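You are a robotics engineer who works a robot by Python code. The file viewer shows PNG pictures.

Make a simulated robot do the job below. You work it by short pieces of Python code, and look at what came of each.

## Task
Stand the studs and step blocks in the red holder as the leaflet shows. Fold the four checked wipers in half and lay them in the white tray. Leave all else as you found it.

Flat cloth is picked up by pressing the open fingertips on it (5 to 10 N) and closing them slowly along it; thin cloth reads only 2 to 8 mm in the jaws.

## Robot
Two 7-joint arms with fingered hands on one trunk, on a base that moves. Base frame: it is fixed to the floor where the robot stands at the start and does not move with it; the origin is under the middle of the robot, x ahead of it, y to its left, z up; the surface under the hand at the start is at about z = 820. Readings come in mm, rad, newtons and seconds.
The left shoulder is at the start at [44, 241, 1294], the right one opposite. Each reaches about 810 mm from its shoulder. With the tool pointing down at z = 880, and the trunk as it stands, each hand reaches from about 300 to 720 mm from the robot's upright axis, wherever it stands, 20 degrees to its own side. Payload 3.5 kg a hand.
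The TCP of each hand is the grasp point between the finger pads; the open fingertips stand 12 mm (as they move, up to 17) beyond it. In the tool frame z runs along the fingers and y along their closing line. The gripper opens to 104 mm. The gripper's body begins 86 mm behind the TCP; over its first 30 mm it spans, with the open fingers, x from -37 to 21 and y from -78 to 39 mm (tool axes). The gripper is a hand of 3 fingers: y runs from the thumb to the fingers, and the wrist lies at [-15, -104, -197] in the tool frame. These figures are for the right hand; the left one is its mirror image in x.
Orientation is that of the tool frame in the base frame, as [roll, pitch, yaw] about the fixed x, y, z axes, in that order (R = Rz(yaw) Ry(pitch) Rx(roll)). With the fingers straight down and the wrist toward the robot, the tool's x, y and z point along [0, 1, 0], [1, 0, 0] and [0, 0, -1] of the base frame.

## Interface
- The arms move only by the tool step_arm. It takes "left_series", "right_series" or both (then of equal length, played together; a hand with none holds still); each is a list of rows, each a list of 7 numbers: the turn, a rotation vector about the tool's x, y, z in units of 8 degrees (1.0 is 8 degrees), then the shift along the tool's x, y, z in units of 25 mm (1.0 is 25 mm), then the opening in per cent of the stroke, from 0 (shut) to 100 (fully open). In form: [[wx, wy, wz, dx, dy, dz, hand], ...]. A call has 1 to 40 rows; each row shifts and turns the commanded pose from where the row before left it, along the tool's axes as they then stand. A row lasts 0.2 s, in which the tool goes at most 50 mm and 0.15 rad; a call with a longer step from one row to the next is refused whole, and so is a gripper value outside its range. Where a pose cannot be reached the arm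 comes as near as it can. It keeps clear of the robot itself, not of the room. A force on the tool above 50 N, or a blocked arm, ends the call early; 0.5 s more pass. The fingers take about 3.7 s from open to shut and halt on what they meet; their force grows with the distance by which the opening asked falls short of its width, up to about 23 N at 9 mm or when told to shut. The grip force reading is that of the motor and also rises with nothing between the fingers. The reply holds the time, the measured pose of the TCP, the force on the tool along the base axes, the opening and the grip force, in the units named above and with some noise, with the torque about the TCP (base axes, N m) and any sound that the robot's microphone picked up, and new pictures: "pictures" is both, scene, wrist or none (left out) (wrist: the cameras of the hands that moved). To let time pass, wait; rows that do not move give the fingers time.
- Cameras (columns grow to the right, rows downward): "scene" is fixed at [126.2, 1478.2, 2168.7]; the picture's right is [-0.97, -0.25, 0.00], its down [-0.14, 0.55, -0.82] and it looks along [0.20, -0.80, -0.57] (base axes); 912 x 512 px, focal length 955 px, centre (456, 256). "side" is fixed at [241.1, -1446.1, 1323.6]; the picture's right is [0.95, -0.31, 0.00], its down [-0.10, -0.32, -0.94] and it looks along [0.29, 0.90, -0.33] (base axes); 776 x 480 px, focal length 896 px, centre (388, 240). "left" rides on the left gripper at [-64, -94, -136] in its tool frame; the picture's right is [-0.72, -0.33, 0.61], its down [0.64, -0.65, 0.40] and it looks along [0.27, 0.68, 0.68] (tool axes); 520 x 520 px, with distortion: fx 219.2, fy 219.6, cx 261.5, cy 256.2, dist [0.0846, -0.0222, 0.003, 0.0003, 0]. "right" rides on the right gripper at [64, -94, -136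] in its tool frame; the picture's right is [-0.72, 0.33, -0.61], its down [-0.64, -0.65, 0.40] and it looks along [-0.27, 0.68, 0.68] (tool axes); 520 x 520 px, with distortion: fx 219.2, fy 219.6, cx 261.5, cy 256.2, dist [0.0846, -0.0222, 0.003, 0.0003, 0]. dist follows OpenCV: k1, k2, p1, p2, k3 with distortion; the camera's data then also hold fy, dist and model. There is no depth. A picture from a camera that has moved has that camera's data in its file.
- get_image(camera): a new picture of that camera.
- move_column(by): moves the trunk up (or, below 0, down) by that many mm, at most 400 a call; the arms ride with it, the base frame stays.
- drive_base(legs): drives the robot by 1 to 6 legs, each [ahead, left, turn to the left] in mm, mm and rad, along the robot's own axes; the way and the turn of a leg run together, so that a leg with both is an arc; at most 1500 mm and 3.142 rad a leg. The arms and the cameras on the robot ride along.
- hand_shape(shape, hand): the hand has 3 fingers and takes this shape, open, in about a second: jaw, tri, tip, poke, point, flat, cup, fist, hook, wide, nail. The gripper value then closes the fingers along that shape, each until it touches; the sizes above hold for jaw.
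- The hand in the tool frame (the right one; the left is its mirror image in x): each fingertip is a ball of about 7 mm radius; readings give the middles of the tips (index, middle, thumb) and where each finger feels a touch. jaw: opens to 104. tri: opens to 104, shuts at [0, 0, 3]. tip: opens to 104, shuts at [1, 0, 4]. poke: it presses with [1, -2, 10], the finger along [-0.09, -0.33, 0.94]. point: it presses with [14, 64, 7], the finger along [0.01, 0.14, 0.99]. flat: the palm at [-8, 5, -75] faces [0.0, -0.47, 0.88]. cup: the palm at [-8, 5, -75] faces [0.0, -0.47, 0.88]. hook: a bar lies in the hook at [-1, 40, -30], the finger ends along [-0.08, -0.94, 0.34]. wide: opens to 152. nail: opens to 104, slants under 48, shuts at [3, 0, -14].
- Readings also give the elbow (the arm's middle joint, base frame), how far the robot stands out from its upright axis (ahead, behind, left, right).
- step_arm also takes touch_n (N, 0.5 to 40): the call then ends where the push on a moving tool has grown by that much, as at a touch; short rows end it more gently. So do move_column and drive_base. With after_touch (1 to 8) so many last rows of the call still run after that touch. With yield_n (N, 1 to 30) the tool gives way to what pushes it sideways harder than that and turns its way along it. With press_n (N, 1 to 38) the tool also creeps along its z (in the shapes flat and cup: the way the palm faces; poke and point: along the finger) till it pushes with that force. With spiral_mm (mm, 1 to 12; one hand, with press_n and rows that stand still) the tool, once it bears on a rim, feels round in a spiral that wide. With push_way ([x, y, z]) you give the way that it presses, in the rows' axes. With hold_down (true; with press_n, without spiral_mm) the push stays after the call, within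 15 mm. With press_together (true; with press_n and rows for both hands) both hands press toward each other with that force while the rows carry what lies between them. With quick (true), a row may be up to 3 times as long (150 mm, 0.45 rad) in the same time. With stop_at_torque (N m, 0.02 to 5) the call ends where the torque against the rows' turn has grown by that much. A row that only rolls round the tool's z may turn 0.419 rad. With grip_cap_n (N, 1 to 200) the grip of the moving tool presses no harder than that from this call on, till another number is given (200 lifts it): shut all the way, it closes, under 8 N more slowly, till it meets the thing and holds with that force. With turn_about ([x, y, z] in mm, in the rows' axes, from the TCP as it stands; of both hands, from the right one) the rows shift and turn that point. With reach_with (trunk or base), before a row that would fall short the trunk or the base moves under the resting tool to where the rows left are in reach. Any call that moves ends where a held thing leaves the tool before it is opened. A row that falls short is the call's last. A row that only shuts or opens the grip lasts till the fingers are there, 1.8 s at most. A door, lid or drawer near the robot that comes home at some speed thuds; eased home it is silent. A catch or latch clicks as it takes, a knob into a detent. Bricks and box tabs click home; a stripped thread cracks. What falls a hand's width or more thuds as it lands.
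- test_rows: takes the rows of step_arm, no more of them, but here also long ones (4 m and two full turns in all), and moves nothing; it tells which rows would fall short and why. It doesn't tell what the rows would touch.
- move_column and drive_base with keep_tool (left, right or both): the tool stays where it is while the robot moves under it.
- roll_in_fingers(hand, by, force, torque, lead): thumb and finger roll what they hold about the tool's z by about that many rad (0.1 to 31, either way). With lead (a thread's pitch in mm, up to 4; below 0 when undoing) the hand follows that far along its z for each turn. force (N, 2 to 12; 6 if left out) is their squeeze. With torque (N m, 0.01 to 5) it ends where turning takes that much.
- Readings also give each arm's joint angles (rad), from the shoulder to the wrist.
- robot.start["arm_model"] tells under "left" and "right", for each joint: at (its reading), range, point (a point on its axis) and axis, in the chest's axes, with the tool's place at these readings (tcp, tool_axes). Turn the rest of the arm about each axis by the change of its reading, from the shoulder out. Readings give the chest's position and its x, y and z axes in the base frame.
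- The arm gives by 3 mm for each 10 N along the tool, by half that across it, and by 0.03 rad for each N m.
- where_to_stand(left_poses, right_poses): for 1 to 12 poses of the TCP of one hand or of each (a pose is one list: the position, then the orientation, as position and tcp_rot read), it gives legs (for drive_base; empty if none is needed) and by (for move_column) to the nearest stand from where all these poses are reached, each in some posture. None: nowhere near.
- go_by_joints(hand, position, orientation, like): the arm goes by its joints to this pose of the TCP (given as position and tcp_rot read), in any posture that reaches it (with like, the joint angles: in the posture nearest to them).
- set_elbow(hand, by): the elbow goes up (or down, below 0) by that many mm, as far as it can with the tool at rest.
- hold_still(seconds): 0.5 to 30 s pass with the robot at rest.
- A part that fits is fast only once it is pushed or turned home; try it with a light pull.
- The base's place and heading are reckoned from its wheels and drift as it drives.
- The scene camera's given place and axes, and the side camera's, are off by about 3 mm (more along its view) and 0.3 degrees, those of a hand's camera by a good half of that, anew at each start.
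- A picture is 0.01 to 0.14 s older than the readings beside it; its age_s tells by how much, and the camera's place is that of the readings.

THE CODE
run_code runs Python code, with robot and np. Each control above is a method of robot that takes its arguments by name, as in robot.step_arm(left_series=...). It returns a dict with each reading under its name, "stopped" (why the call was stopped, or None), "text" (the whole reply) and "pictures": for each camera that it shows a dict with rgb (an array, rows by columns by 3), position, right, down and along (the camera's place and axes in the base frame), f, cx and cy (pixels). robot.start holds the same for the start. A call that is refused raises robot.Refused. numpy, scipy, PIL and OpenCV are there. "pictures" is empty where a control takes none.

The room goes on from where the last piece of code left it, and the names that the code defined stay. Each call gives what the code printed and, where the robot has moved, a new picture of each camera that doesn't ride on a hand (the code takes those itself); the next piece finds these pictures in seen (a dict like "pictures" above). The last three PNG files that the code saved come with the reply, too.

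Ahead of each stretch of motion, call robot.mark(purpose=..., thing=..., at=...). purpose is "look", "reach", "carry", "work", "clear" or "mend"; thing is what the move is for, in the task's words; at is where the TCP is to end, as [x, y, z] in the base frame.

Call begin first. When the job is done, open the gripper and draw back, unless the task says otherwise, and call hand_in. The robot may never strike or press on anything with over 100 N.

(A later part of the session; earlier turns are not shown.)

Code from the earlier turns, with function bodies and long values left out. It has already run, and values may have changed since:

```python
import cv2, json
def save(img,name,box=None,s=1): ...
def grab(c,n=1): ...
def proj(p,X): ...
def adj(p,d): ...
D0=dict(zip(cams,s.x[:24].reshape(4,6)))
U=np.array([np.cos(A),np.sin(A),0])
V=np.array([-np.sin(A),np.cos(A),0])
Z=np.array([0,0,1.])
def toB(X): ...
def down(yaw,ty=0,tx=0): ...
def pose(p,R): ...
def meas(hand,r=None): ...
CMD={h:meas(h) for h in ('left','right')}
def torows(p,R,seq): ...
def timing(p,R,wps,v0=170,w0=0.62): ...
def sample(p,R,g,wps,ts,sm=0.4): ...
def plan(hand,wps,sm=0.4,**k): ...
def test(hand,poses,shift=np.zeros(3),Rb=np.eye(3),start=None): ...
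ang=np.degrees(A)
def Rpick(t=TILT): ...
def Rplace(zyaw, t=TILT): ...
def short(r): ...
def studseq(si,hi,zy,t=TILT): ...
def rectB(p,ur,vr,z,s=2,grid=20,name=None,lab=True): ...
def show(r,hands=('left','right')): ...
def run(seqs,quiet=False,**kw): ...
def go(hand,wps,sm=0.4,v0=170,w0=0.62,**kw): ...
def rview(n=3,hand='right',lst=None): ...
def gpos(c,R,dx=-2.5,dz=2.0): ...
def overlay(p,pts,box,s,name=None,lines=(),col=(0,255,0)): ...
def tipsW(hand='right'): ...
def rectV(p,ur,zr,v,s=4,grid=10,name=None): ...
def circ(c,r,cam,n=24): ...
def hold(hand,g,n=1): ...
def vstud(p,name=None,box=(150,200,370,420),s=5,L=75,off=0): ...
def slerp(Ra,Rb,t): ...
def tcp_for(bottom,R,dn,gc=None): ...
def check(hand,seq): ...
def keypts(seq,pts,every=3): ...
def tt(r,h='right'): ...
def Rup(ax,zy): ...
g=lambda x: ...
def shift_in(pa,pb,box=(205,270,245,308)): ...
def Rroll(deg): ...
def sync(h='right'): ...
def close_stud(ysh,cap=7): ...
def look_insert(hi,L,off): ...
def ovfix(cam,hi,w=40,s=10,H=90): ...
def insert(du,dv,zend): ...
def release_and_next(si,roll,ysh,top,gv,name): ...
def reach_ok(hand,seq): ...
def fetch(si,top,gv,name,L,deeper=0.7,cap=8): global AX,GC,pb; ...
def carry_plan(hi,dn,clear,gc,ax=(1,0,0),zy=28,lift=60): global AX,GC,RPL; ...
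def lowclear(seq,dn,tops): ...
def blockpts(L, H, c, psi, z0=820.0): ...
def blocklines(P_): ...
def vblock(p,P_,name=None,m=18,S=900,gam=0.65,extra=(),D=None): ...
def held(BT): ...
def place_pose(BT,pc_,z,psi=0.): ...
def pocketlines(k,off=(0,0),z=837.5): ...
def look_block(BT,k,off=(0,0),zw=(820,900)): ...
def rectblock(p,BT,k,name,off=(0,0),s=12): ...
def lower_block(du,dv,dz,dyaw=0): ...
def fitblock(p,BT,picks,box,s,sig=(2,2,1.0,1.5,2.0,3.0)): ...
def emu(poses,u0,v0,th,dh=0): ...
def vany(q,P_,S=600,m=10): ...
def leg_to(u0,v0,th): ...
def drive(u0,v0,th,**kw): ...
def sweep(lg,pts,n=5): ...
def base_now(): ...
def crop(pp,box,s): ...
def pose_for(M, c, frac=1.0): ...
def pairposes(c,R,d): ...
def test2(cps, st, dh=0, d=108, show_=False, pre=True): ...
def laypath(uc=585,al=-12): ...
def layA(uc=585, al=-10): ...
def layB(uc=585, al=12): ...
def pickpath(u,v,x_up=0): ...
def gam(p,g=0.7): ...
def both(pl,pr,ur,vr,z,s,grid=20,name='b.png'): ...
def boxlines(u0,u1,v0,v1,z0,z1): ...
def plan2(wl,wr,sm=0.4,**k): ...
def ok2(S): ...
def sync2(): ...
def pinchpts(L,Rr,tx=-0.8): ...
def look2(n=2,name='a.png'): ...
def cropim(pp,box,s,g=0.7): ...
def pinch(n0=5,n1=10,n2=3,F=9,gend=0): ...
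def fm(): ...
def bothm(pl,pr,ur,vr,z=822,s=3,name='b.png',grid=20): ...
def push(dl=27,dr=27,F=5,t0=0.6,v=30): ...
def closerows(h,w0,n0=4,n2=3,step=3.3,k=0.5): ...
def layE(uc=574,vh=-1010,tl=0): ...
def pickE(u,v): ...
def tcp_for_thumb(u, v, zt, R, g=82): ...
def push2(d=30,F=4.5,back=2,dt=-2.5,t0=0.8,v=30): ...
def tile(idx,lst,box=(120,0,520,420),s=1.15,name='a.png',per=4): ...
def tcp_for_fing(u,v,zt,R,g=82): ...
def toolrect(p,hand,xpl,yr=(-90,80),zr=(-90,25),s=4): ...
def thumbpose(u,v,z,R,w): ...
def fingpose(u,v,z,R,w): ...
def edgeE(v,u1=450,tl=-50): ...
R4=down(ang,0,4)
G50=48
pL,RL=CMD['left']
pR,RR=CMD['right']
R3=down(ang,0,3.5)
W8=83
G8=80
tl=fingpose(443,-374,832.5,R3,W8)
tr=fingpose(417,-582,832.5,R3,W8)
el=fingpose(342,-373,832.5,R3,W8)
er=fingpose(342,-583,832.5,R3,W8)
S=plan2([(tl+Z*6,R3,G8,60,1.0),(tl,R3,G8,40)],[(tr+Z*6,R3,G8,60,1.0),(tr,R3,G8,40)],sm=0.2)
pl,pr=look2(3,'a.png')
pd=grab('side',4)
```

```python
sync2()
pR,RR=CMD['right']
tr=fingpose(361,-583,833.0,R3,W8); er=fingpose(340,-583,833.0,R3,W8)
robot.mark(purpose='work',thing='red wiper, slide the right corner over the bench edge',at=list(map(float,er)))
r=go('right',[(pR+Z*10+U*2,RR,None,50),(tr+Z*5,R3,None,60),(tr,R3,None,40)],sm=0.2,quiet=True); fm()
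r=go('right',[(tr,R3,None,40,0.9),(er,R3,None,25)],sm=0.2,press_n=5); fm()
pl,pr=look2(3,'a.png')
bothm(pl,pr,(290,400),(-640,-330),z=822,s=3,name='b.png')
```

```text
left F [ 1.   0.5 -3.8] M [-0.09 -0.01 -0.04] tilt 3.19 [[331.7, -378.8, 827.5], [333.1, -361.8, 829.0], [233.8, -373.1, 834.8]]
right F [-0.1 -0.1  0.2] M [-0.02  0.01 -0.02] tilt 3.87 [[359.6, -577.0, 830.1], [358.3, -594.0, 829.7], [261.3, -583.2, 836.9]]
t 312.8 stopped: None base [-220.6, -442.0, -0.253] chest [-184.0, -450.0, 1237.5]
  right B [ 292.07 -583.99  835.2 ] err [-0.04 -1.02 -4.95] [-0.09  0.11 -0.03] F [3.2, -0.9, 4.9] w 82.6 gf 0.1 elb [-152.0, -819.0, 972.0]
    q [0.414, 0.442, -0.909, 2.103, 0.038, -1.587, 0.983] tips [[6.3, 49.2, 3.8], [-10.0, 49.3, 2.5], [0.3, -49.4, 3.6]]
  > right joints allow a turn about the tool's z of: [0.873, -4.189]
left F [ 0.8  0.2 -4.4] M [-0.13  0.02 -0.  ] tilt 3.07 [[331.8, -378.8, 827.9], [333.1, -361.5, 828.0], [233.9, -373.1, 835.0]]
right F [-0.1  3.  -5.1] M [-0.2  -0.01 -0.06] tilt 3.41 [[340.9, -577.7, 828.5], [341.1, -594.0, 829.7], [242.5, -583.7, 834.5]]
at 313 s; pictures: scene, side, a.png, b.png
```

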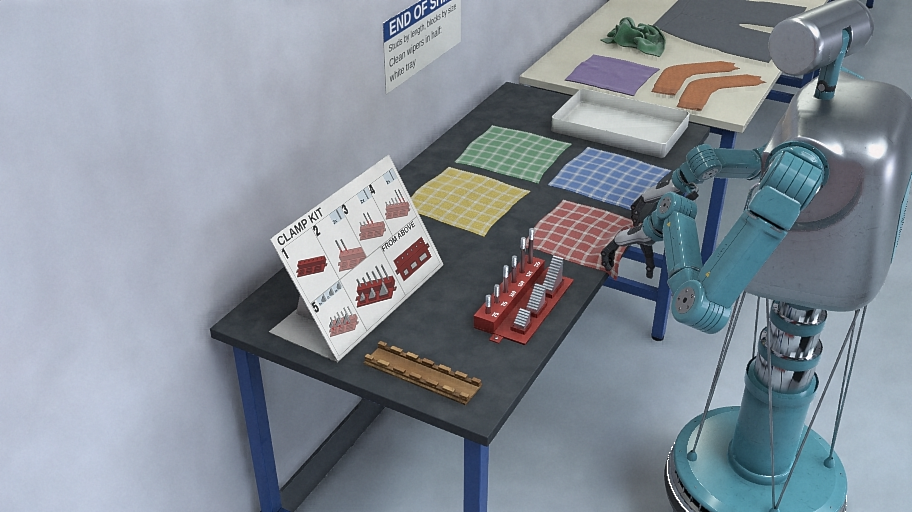

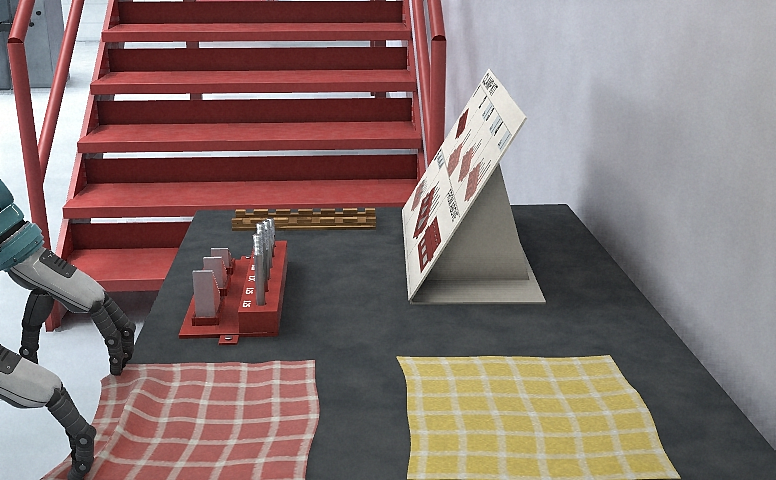

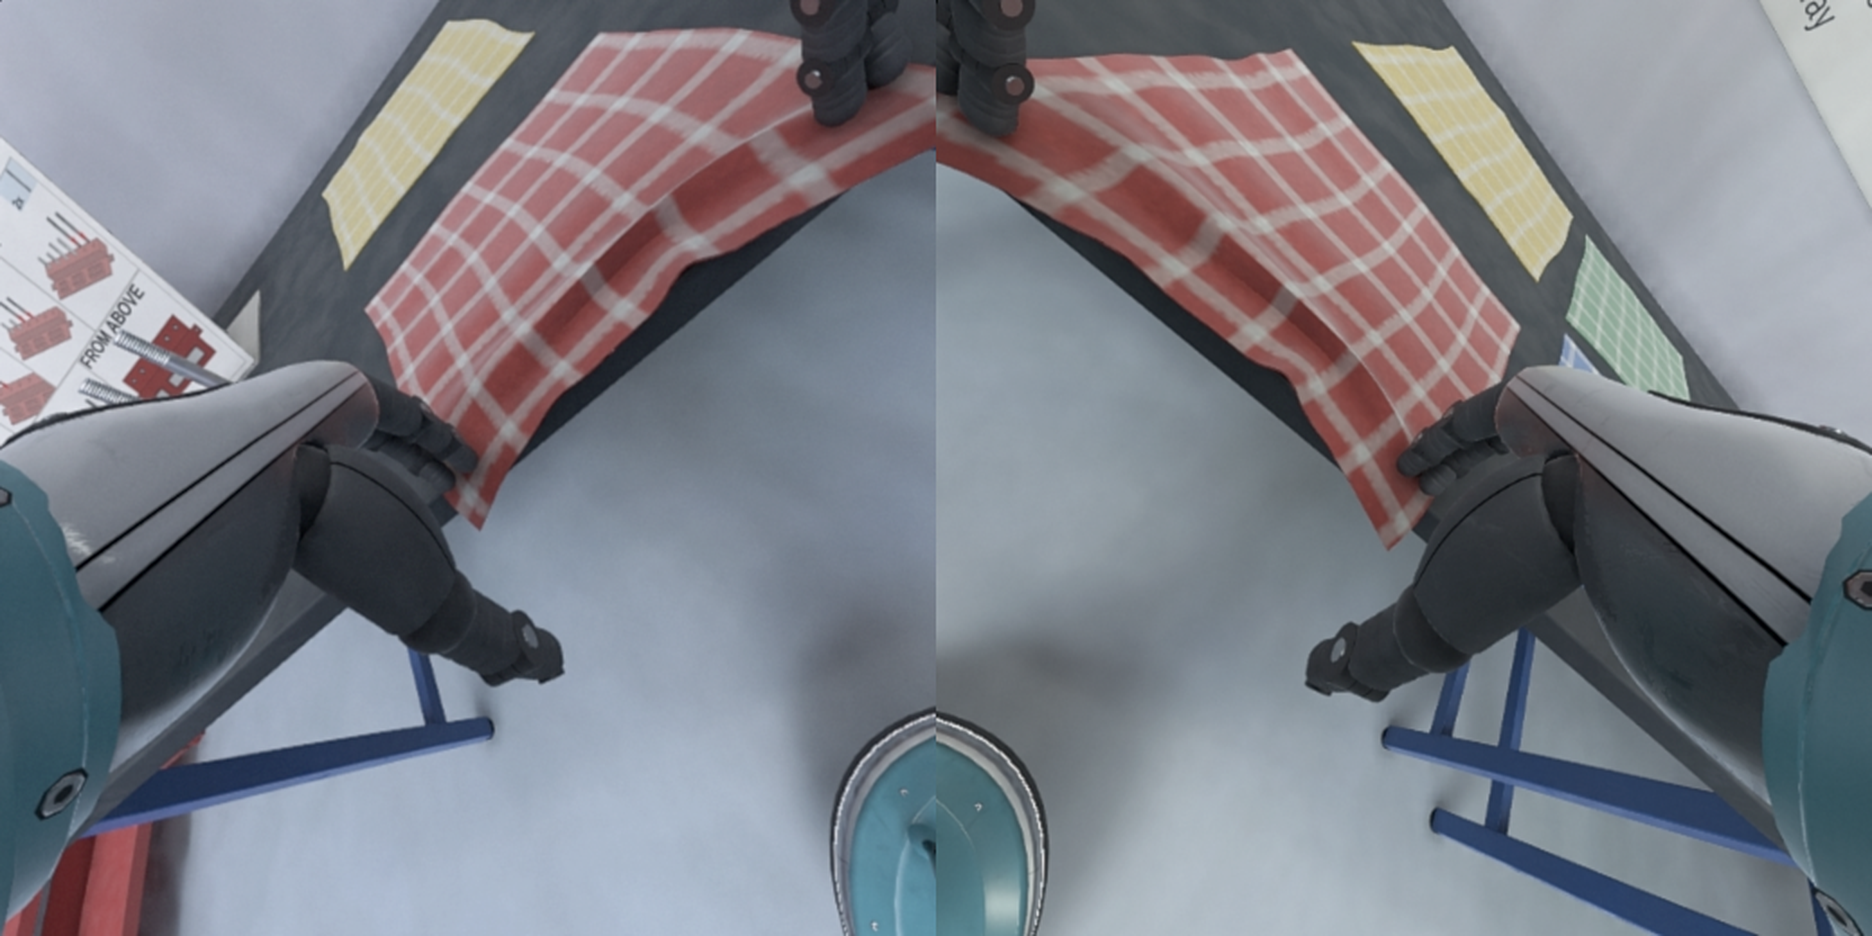

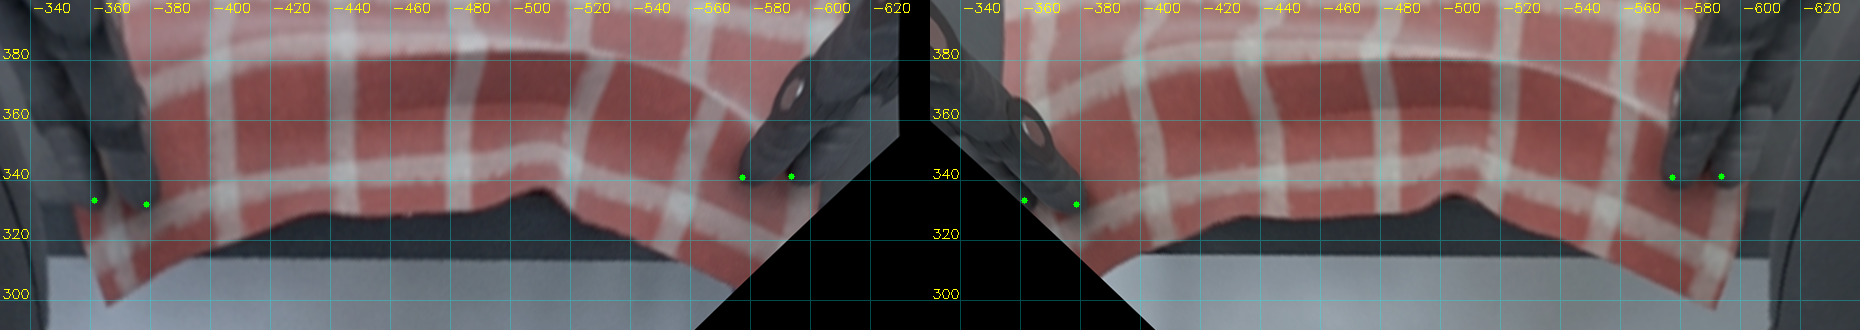

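```python
sync2()
Rt=down(ang,0,-50); G5=48; W5=50
def hookway(h,v):
    p_,R_=CMD[h]; f0=toB(tipsW(h)[0])
    w=[]
    for a,tl_,wd in ((0.0,2,80),(0.35,-16,70),(0.7,-34,60),(1,-50,50)):
        R=down(ang,0,tl_); vv=toB(p_)[1]+(v-toB(p_)[1])*a
        w.append((fingpose(f0[0]+(340-f0[0])*a,vv,838.5,R,wd),R,wd/1.04,60))
    return w
wl=hookway('left',-378); wr=hookway('right',-580)
robot.mark(purpose='reach',thing='red wiper, overhanging corners',at=list(map(float,wr[-1][0])))
S=plan2(wl,wr)
if ok2(S):
    r=run(S); fm()
    pl,pr=look2(3,'a.png')
    pd=grab('side',4)
    save(gam(pd,0.6)['rgb'],'c.png',(0,320,200,480),6)
```

```text
t 315.5 stopped: None base [-220.7, -442.0, -0.253] chest [-183.8, -450.1, 1237.4]
  left B [ 315.71 -378.8   814.4 ] err [-0.69 -0.65 -2.29] [ 0.41 -0.62 -0.15] F [1.3, 4.3, 1.2] w 49.9 gf 0.0 elb [-44.0, -116.0, 958.0]
    q [0.178, 0.487, -1.185, 1.745, -1.361, -1.15, 1.824] tips [[-5.4, 32.4, 3.8], [11.1, 32.5, 3.6], [0.5, -33.4, 2.8]]
  right B [ 313.42 -579.11  814.2 ] err [-2.48  1.56 -2.49] [ 0.52 -0.06 -0.02] F [-1.1, 2.8, -0.8] w 50.2 gf 0.1 elb [-225.0, -802.0, 955.0]
    q [0.168, 0.463, -1.18, 1.738, -1.372, -1.152, 1.799] tips [[6.1, 31.8, 4.5], [-10.9, 31.7, 4.6], [0.2, -33.5, 2.8]]
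  > left joints allow a turn about the tool's z of: [5.236, -1.396]
  > right joints allow a turn about the tool's z of: [1.222, -5.236]
left F [ 4.5  1.  -0.7] M [ 0.17 -0.56  0.34] tilt -49.59 [[339.6, -384.2, 836.7], [339.6, -367.7, 836.7], [296.2, -378.4, 787.1]]
right F [ 2.4 -1.8 -0.8] M [-0.15 -0.32  0.07] tilt -49.48 [[337.5, -573.0, 835.4], [337.5, -590.0, 835.3], [293.8, -578.9, 786.9]]
at 316 s; pictures: scene, side, a.png, c.png
```

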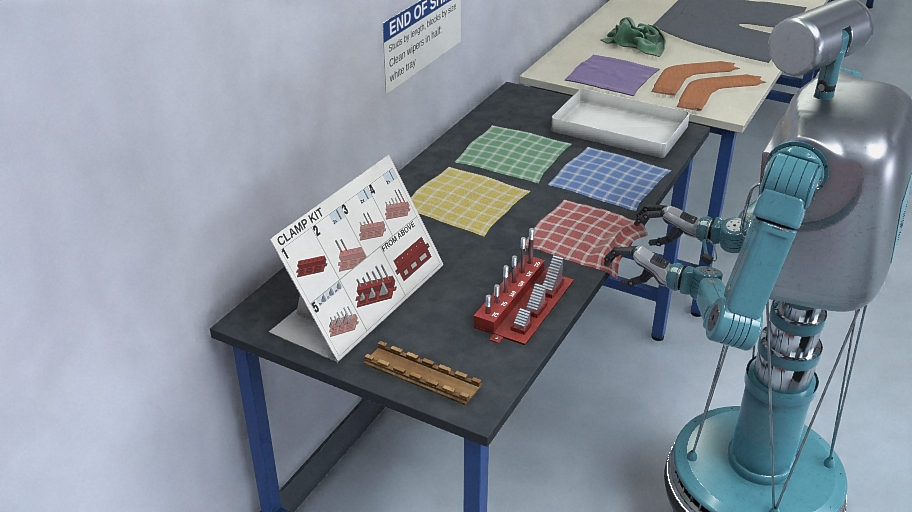

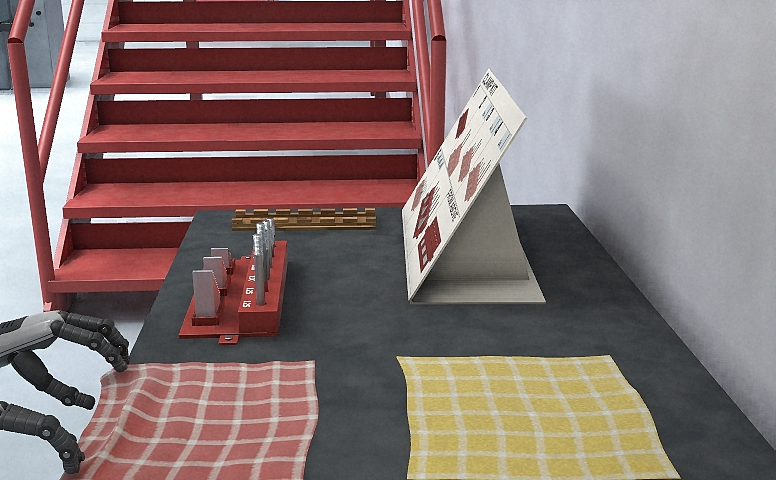

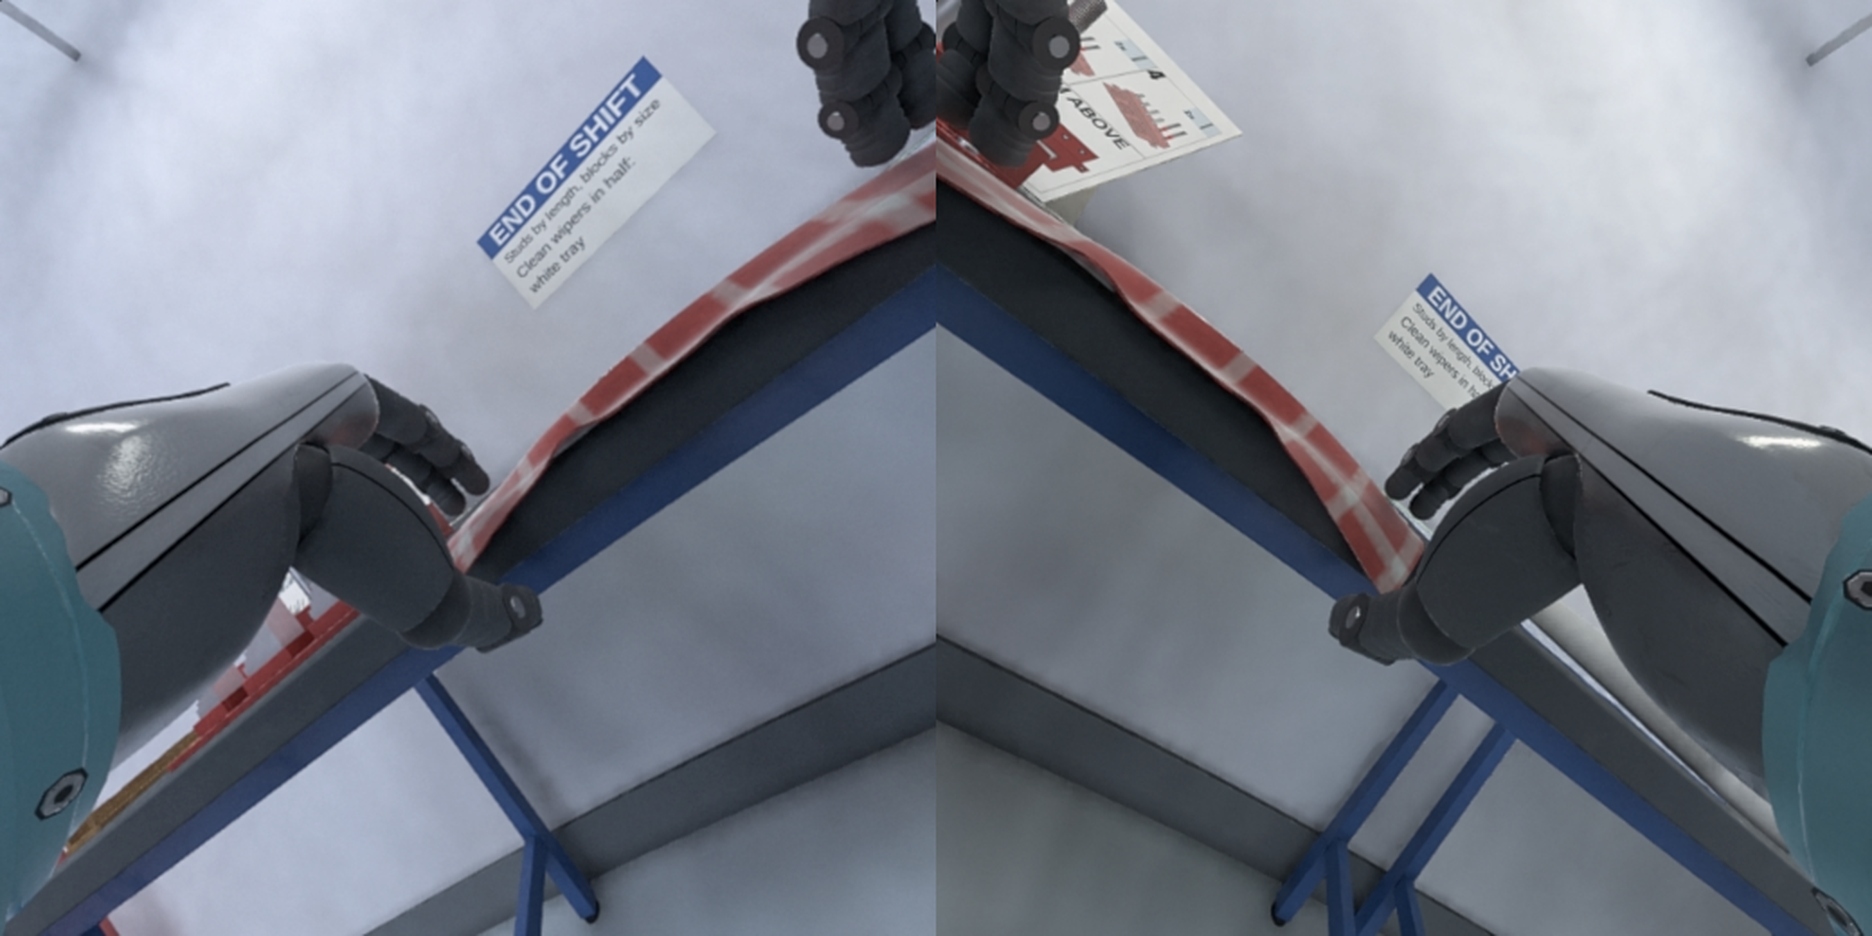

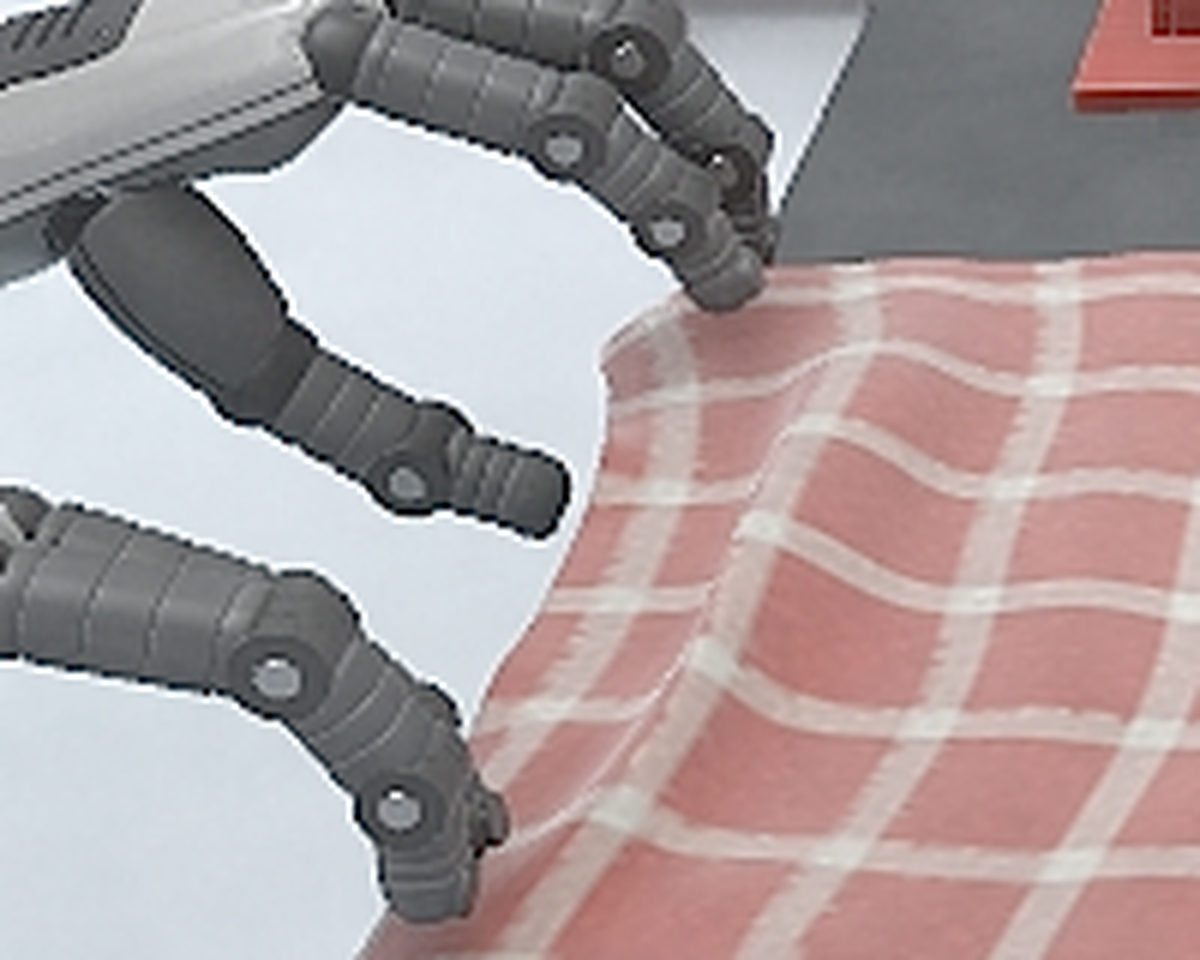

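```python
def rectF(p,u,vr,zr,s=3,grid=10):
    vs=np.arange(vr[1],vr[0],-1/s); zs=np.arange(zr[1],zr[0],-1/s)
    Zz,Vv=np.meshgrid(zs,vs,indexing='ij')
    X=u*U+Vv[...,None]*V+Zz[...,None]*Z
    uv=proj(p,X).astype(np.float32)-0.5
    im=cv2.remap(p['rgb'],uv[...,0],uv[...,1],cv2.INTER_CUBIC); ov=im.copy()
    for z in range(int(np.ceil(zr[0]/grid)*grid),zr[1],grid):
        r_=int((zr[1]-z)*s); cv2.line(ov,(0,r_),(im.shape[1],r_),(0,255,255),1)
    for v in range(int(np.ceil(vr[0]/20)*20),vr[1],20):
        c=int((vr[1]-v)*s); cv2.line(ov,(c,0),(c,im.shape[0]),(0,255,255),1)
    im=cv2.addWeighted(im,0.75,ov,0.25,0)
    for z in range(int(np.ceil(zr[0]/grid)*grid),zr[1],grid): cv2.putText(im,str(z),(2,int((zr[1]-z)*s)-2),0,0.45,(255,255,0),1)
    for v in range(int(np.ceil(vr[0]/20)*20),vr[1],20): cv2.putText(im,str(v),(int((vr[1]-v)*s)+2,12),0,0.45,(255,255,0),1)
    return im
def front(pl,pr,u,vr,zr=(770,860),s=5,name='b.png'):
    save(np.vstack([rectF(gam(adj(pl,D0['left']),0.6),u,vr,zr,s),rectF(gam(adj(pr,D0['right']),0.6),u,vr,zr,s)]),name)
front(pl,pr,310,(-630,-330))
print(toB(pl['position']),toB(pr['position']))
```

```text
[ 150.8  -441.74  830.8 ] [ 149.34 -514.61  830.2 ]
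at 316 s; pictures: b.png
```

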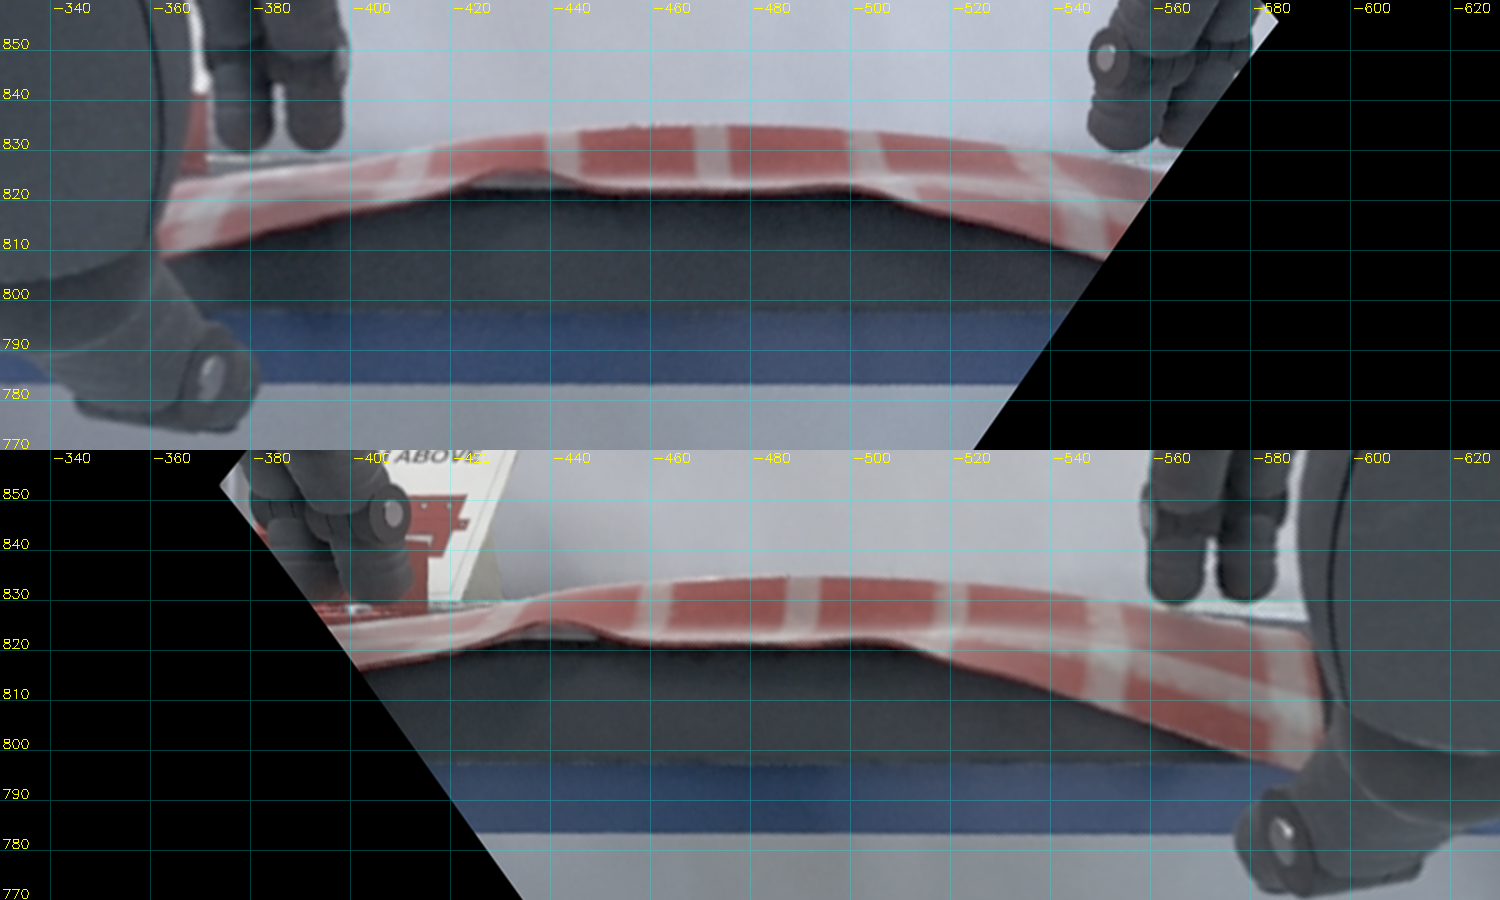

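```python
Rh=down(ang,0,-58)
def tw(u,v,z,w,sp=50,R=None,mt=0):
    R=Rh if R is None else R
    return (thumbpose(u,v,z,R,w),R,max(w,0)/1.04,sp,mt)
# use the measured poses as the start, so the small standing error is taken out
sync2()
wl=[tw(305,-378,792,50),tw(321,-378,794,50),tw(322,-378,802,46),tw(322,-378,810,40),tw(321,-378,817,34),tw(321,-378,821,30)]
wr=[tw(305,-580,783,50),tw(322,-580,783,50),tw(322,-580,792,46),tw(315,-580,804,40),tw(312,-580,814,34),tw(319,-580,821,30)]
robot.mark(purpose='reach',thing='red wiper, overhanging corners',at=list(map(float,wr[-1][0])))
S=plan2(wl,wr,sm=0.2)
if ok2(S):
    r=run(S); fm()
    pl,pr=look2(3,'a.png')
    front(pl,pr,315,(-630,-330))
    pd=grab('side',4)
    save(gam(pd,0.6)['rgb'],'c.png',(0,320,200,480),6)
```

```text
t 317.6 stopped: None base [-220.7, -442.0, -0.253] chest [-183.8, -450.1, 1237.4]
  left B [ 330.83 -376.97  842.5 ] err [0.28 0.99 0.51] [-0.07  0.08  0.08] F [2.7, 4.5, 0.4] w 32.0 gf 0.0 elb [-38.0, -121.0, 957.0]
    q [0.202, 0.475, -1.187, 1.707, -1.504, -1.19, 1.892] tips [[-6.0, 22.1, 3.5], [10.7, 22.0, 3.5], [-0.2, -22.7, 2.2]]
  right B [ 328.96 -580.48  842.1 ] err [ 0.02 -0.5   0.11] [ 0.33 -0.23 -0.19] F [-1.1, 2.6, -1.3] w 28.5 gf 0.0 elb [-217.0, -802.0, 955.0]
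    q [0.194, 0.456, -1.178, 1.705, -1.506, -1.18, 1.873] tips [[5.6, 21.2, 4.1], [-11.2, 21.8, 3.6], [-0.8, -22.5, 2.8]]
  > left joints allow a turn about the tool's z of: [4.887, -1.396]
  > right joints allow a turn about the tool's z of: [1.396, -5.061]
left F [5.  1.1 1.1] M [ 0.05 -0.68  0.41] tilt -58.07 [[345.5, -383.0, 859.4], [345.4, -366.3, 859.3], [320.7, -377.1, 822.1]]
right F [ 2.2 -2.  -0.8] M [-0.18 -0.26  0.05] tilt -57.67 [[343.8, -574.8, 857.8], [343.6, -591.6, 858.7], [319.3, -581.4, 821.6]]
at 318 s; pictures: scene, side, a.png, b.png, c.png
```

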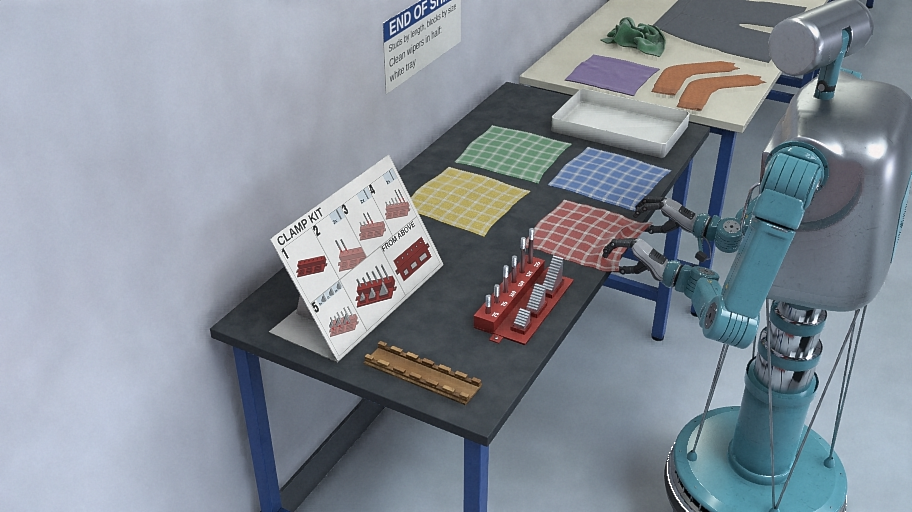

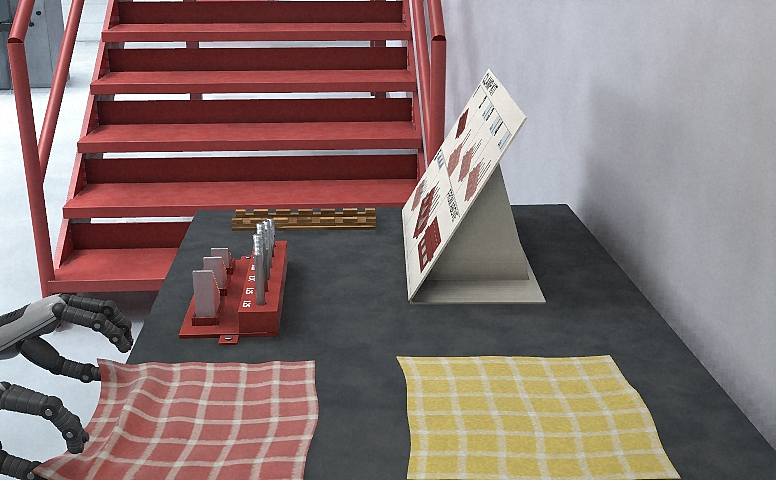

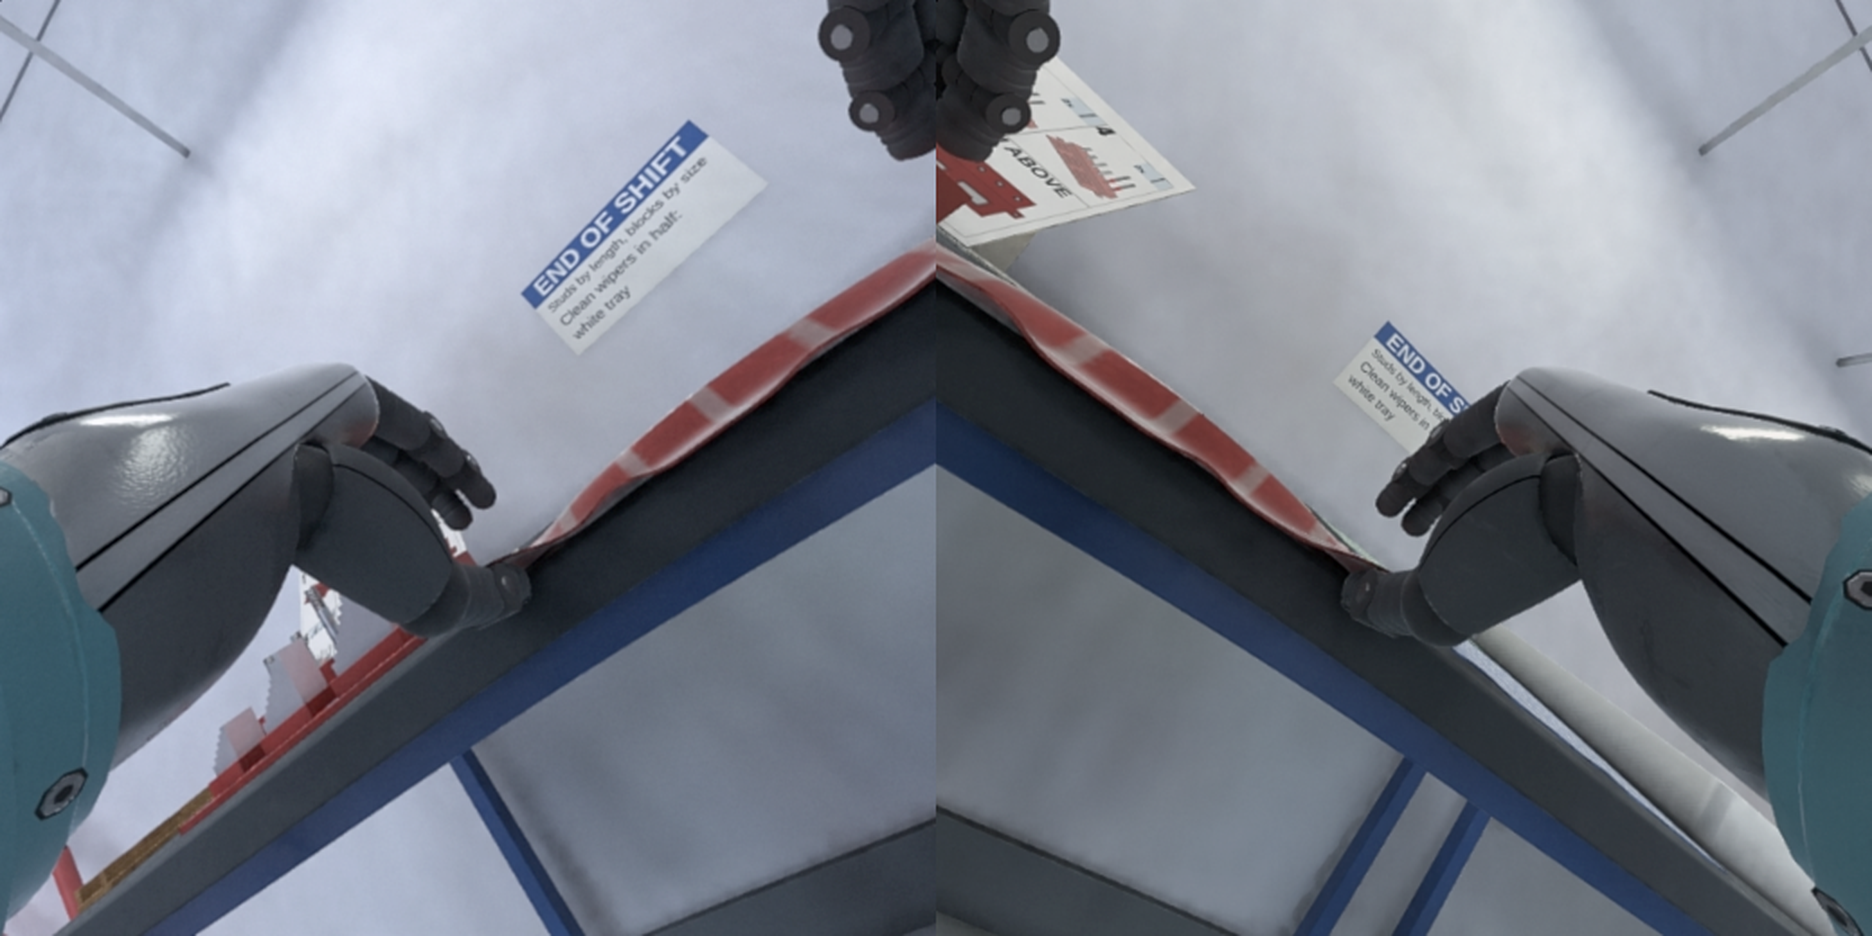

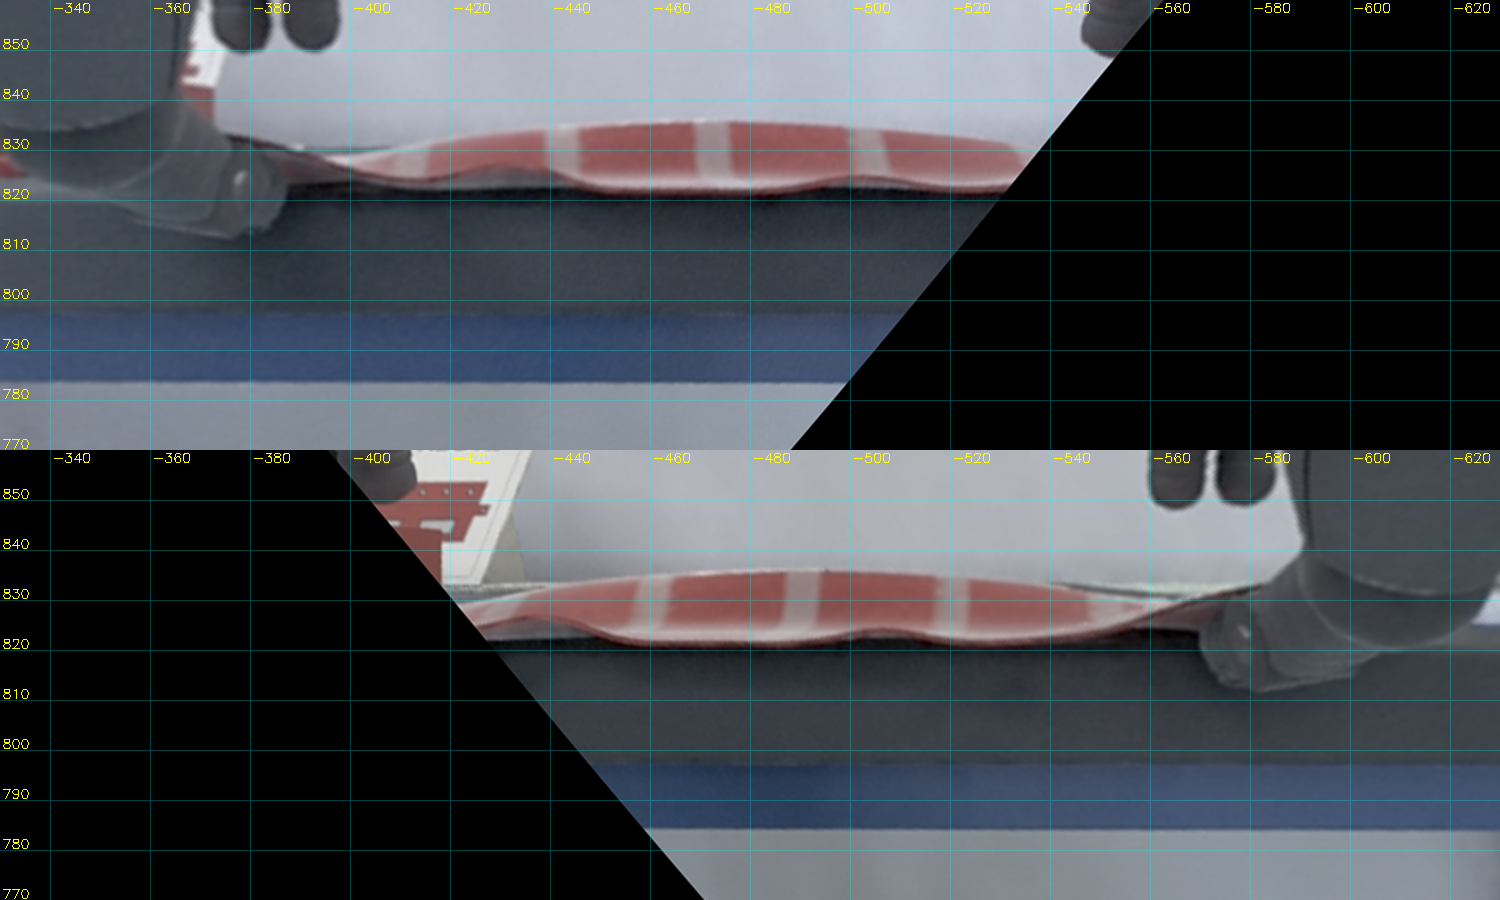

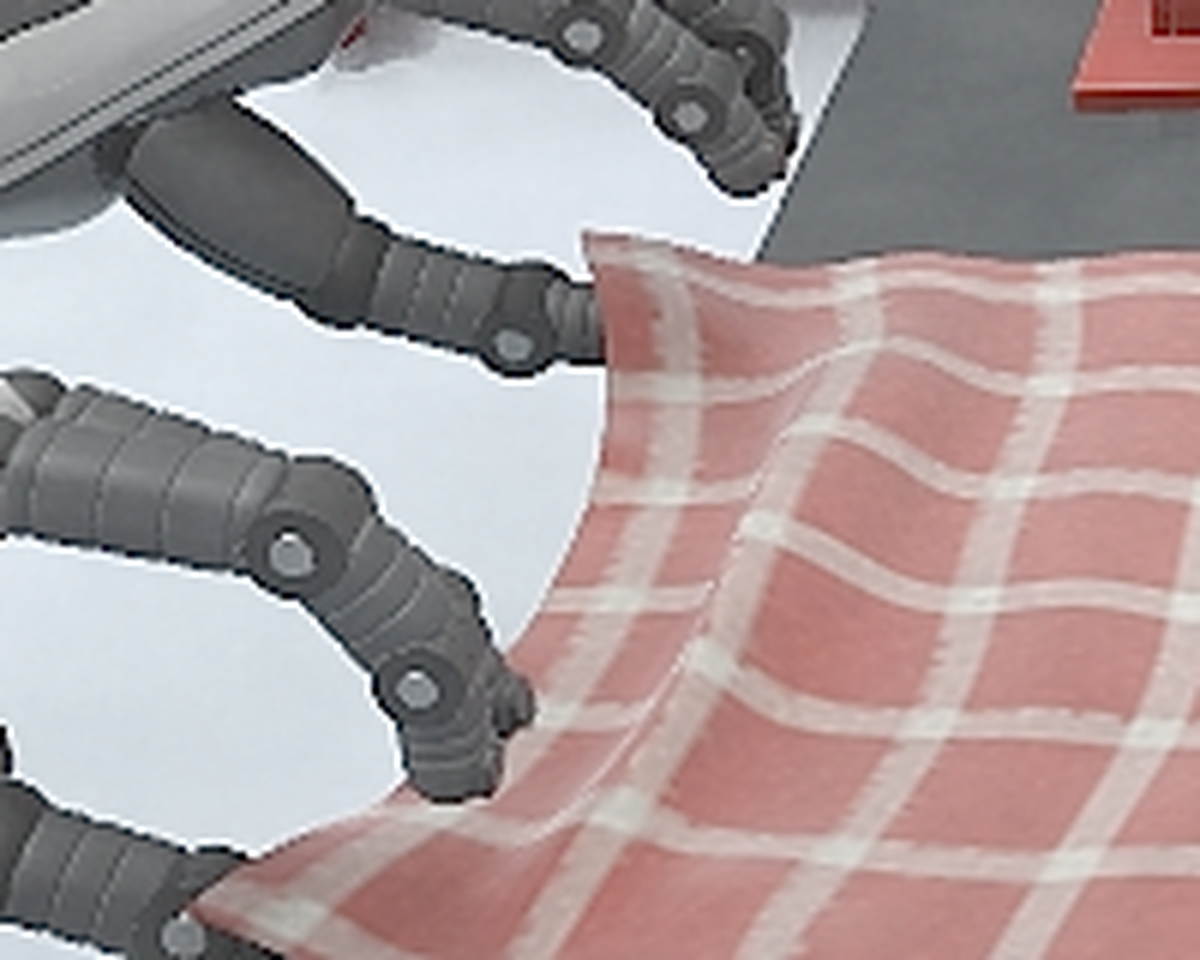

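```python
robot.mark(purpose='reach',thing='red wiper, pinch the near corners',at=list(map(float,tw(320,-580,823,0)[0])))
wl=[tw(321,-378,823,0,mt=1.2),tw(321,-378,823,0,mt=0.4)]
wr=[tw(320,-580,823,0,mt=1.2),tw(320,-580,823,0,mt=0.4)]
r=run(plan2(wl,wr,sm=0.2),grip_cap_n=12); fm()
pl,pr=look2(3,'a.png')
pd=grab('side',4)
save(gam(pd,0.6)['rgb'],'c.png',(0,320,200,480),6)
```

```text
t 320.1 stopped: None base [-220.7, -442.0, -0.253] chest [-183.8, -450.1, 1237.4]
  left B [ 323.15 -377.61  832.2 ] err [0.37 0.31 0.93] [-0.07  0.08  0.08] F [1.5, 3.9, 2.3] w 0.0 gf 11.8 elb [-43.0, -123.0, 956.0]
    q [0.19, 0.466, -1.199, 1.674, -1.534, -1.204, 1.927] tips [[-6.0, 2.6, 3.9], [10.8, 1.5, 5.0], [-0.6, -10.5, 4.0]]
  right B [ 322.5  -579.87  831.7 ] err [ 0.65 -0.03  0.43] [ 0.33 -0.2  -0.15] F [-0.5, 2.6, -0.7] w 0.0 gf 12.0 elb [-219.0, -799.0, 953.0]
    q [0.183, 0.447, -1.19, 1.669, -1.534, -1.192, 1.908] tips [[5.6, 3.4, 3.8], [-10.2, 1.0, 3.7], [1.1, -9.0, 4.3]]
  > left joints allow a turn about the tool's z of: [4.887, -1.571]
  > right joints allow a turn about the tool's z of: [1.396, -4.887]
left F [ 4.2  2.2 -0.8] M [ 0.34 -0.53  0.38] tilt -58.07 [[327.8, -383.6, 832.3], [328.2, -366.8, 830.9], [321.0, -378.2, 821.2]]
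right F [ 2.4 -1.2 -0.6] M [-0.14 -0.27  0.06] tilt -57.67 [[327.5, -574.3, 832.5], [326.1, -590.1, 830.6], [321.3, -578.8, 821.8]]
at 321 s; pictures: scene, side, a.png, c.png
```

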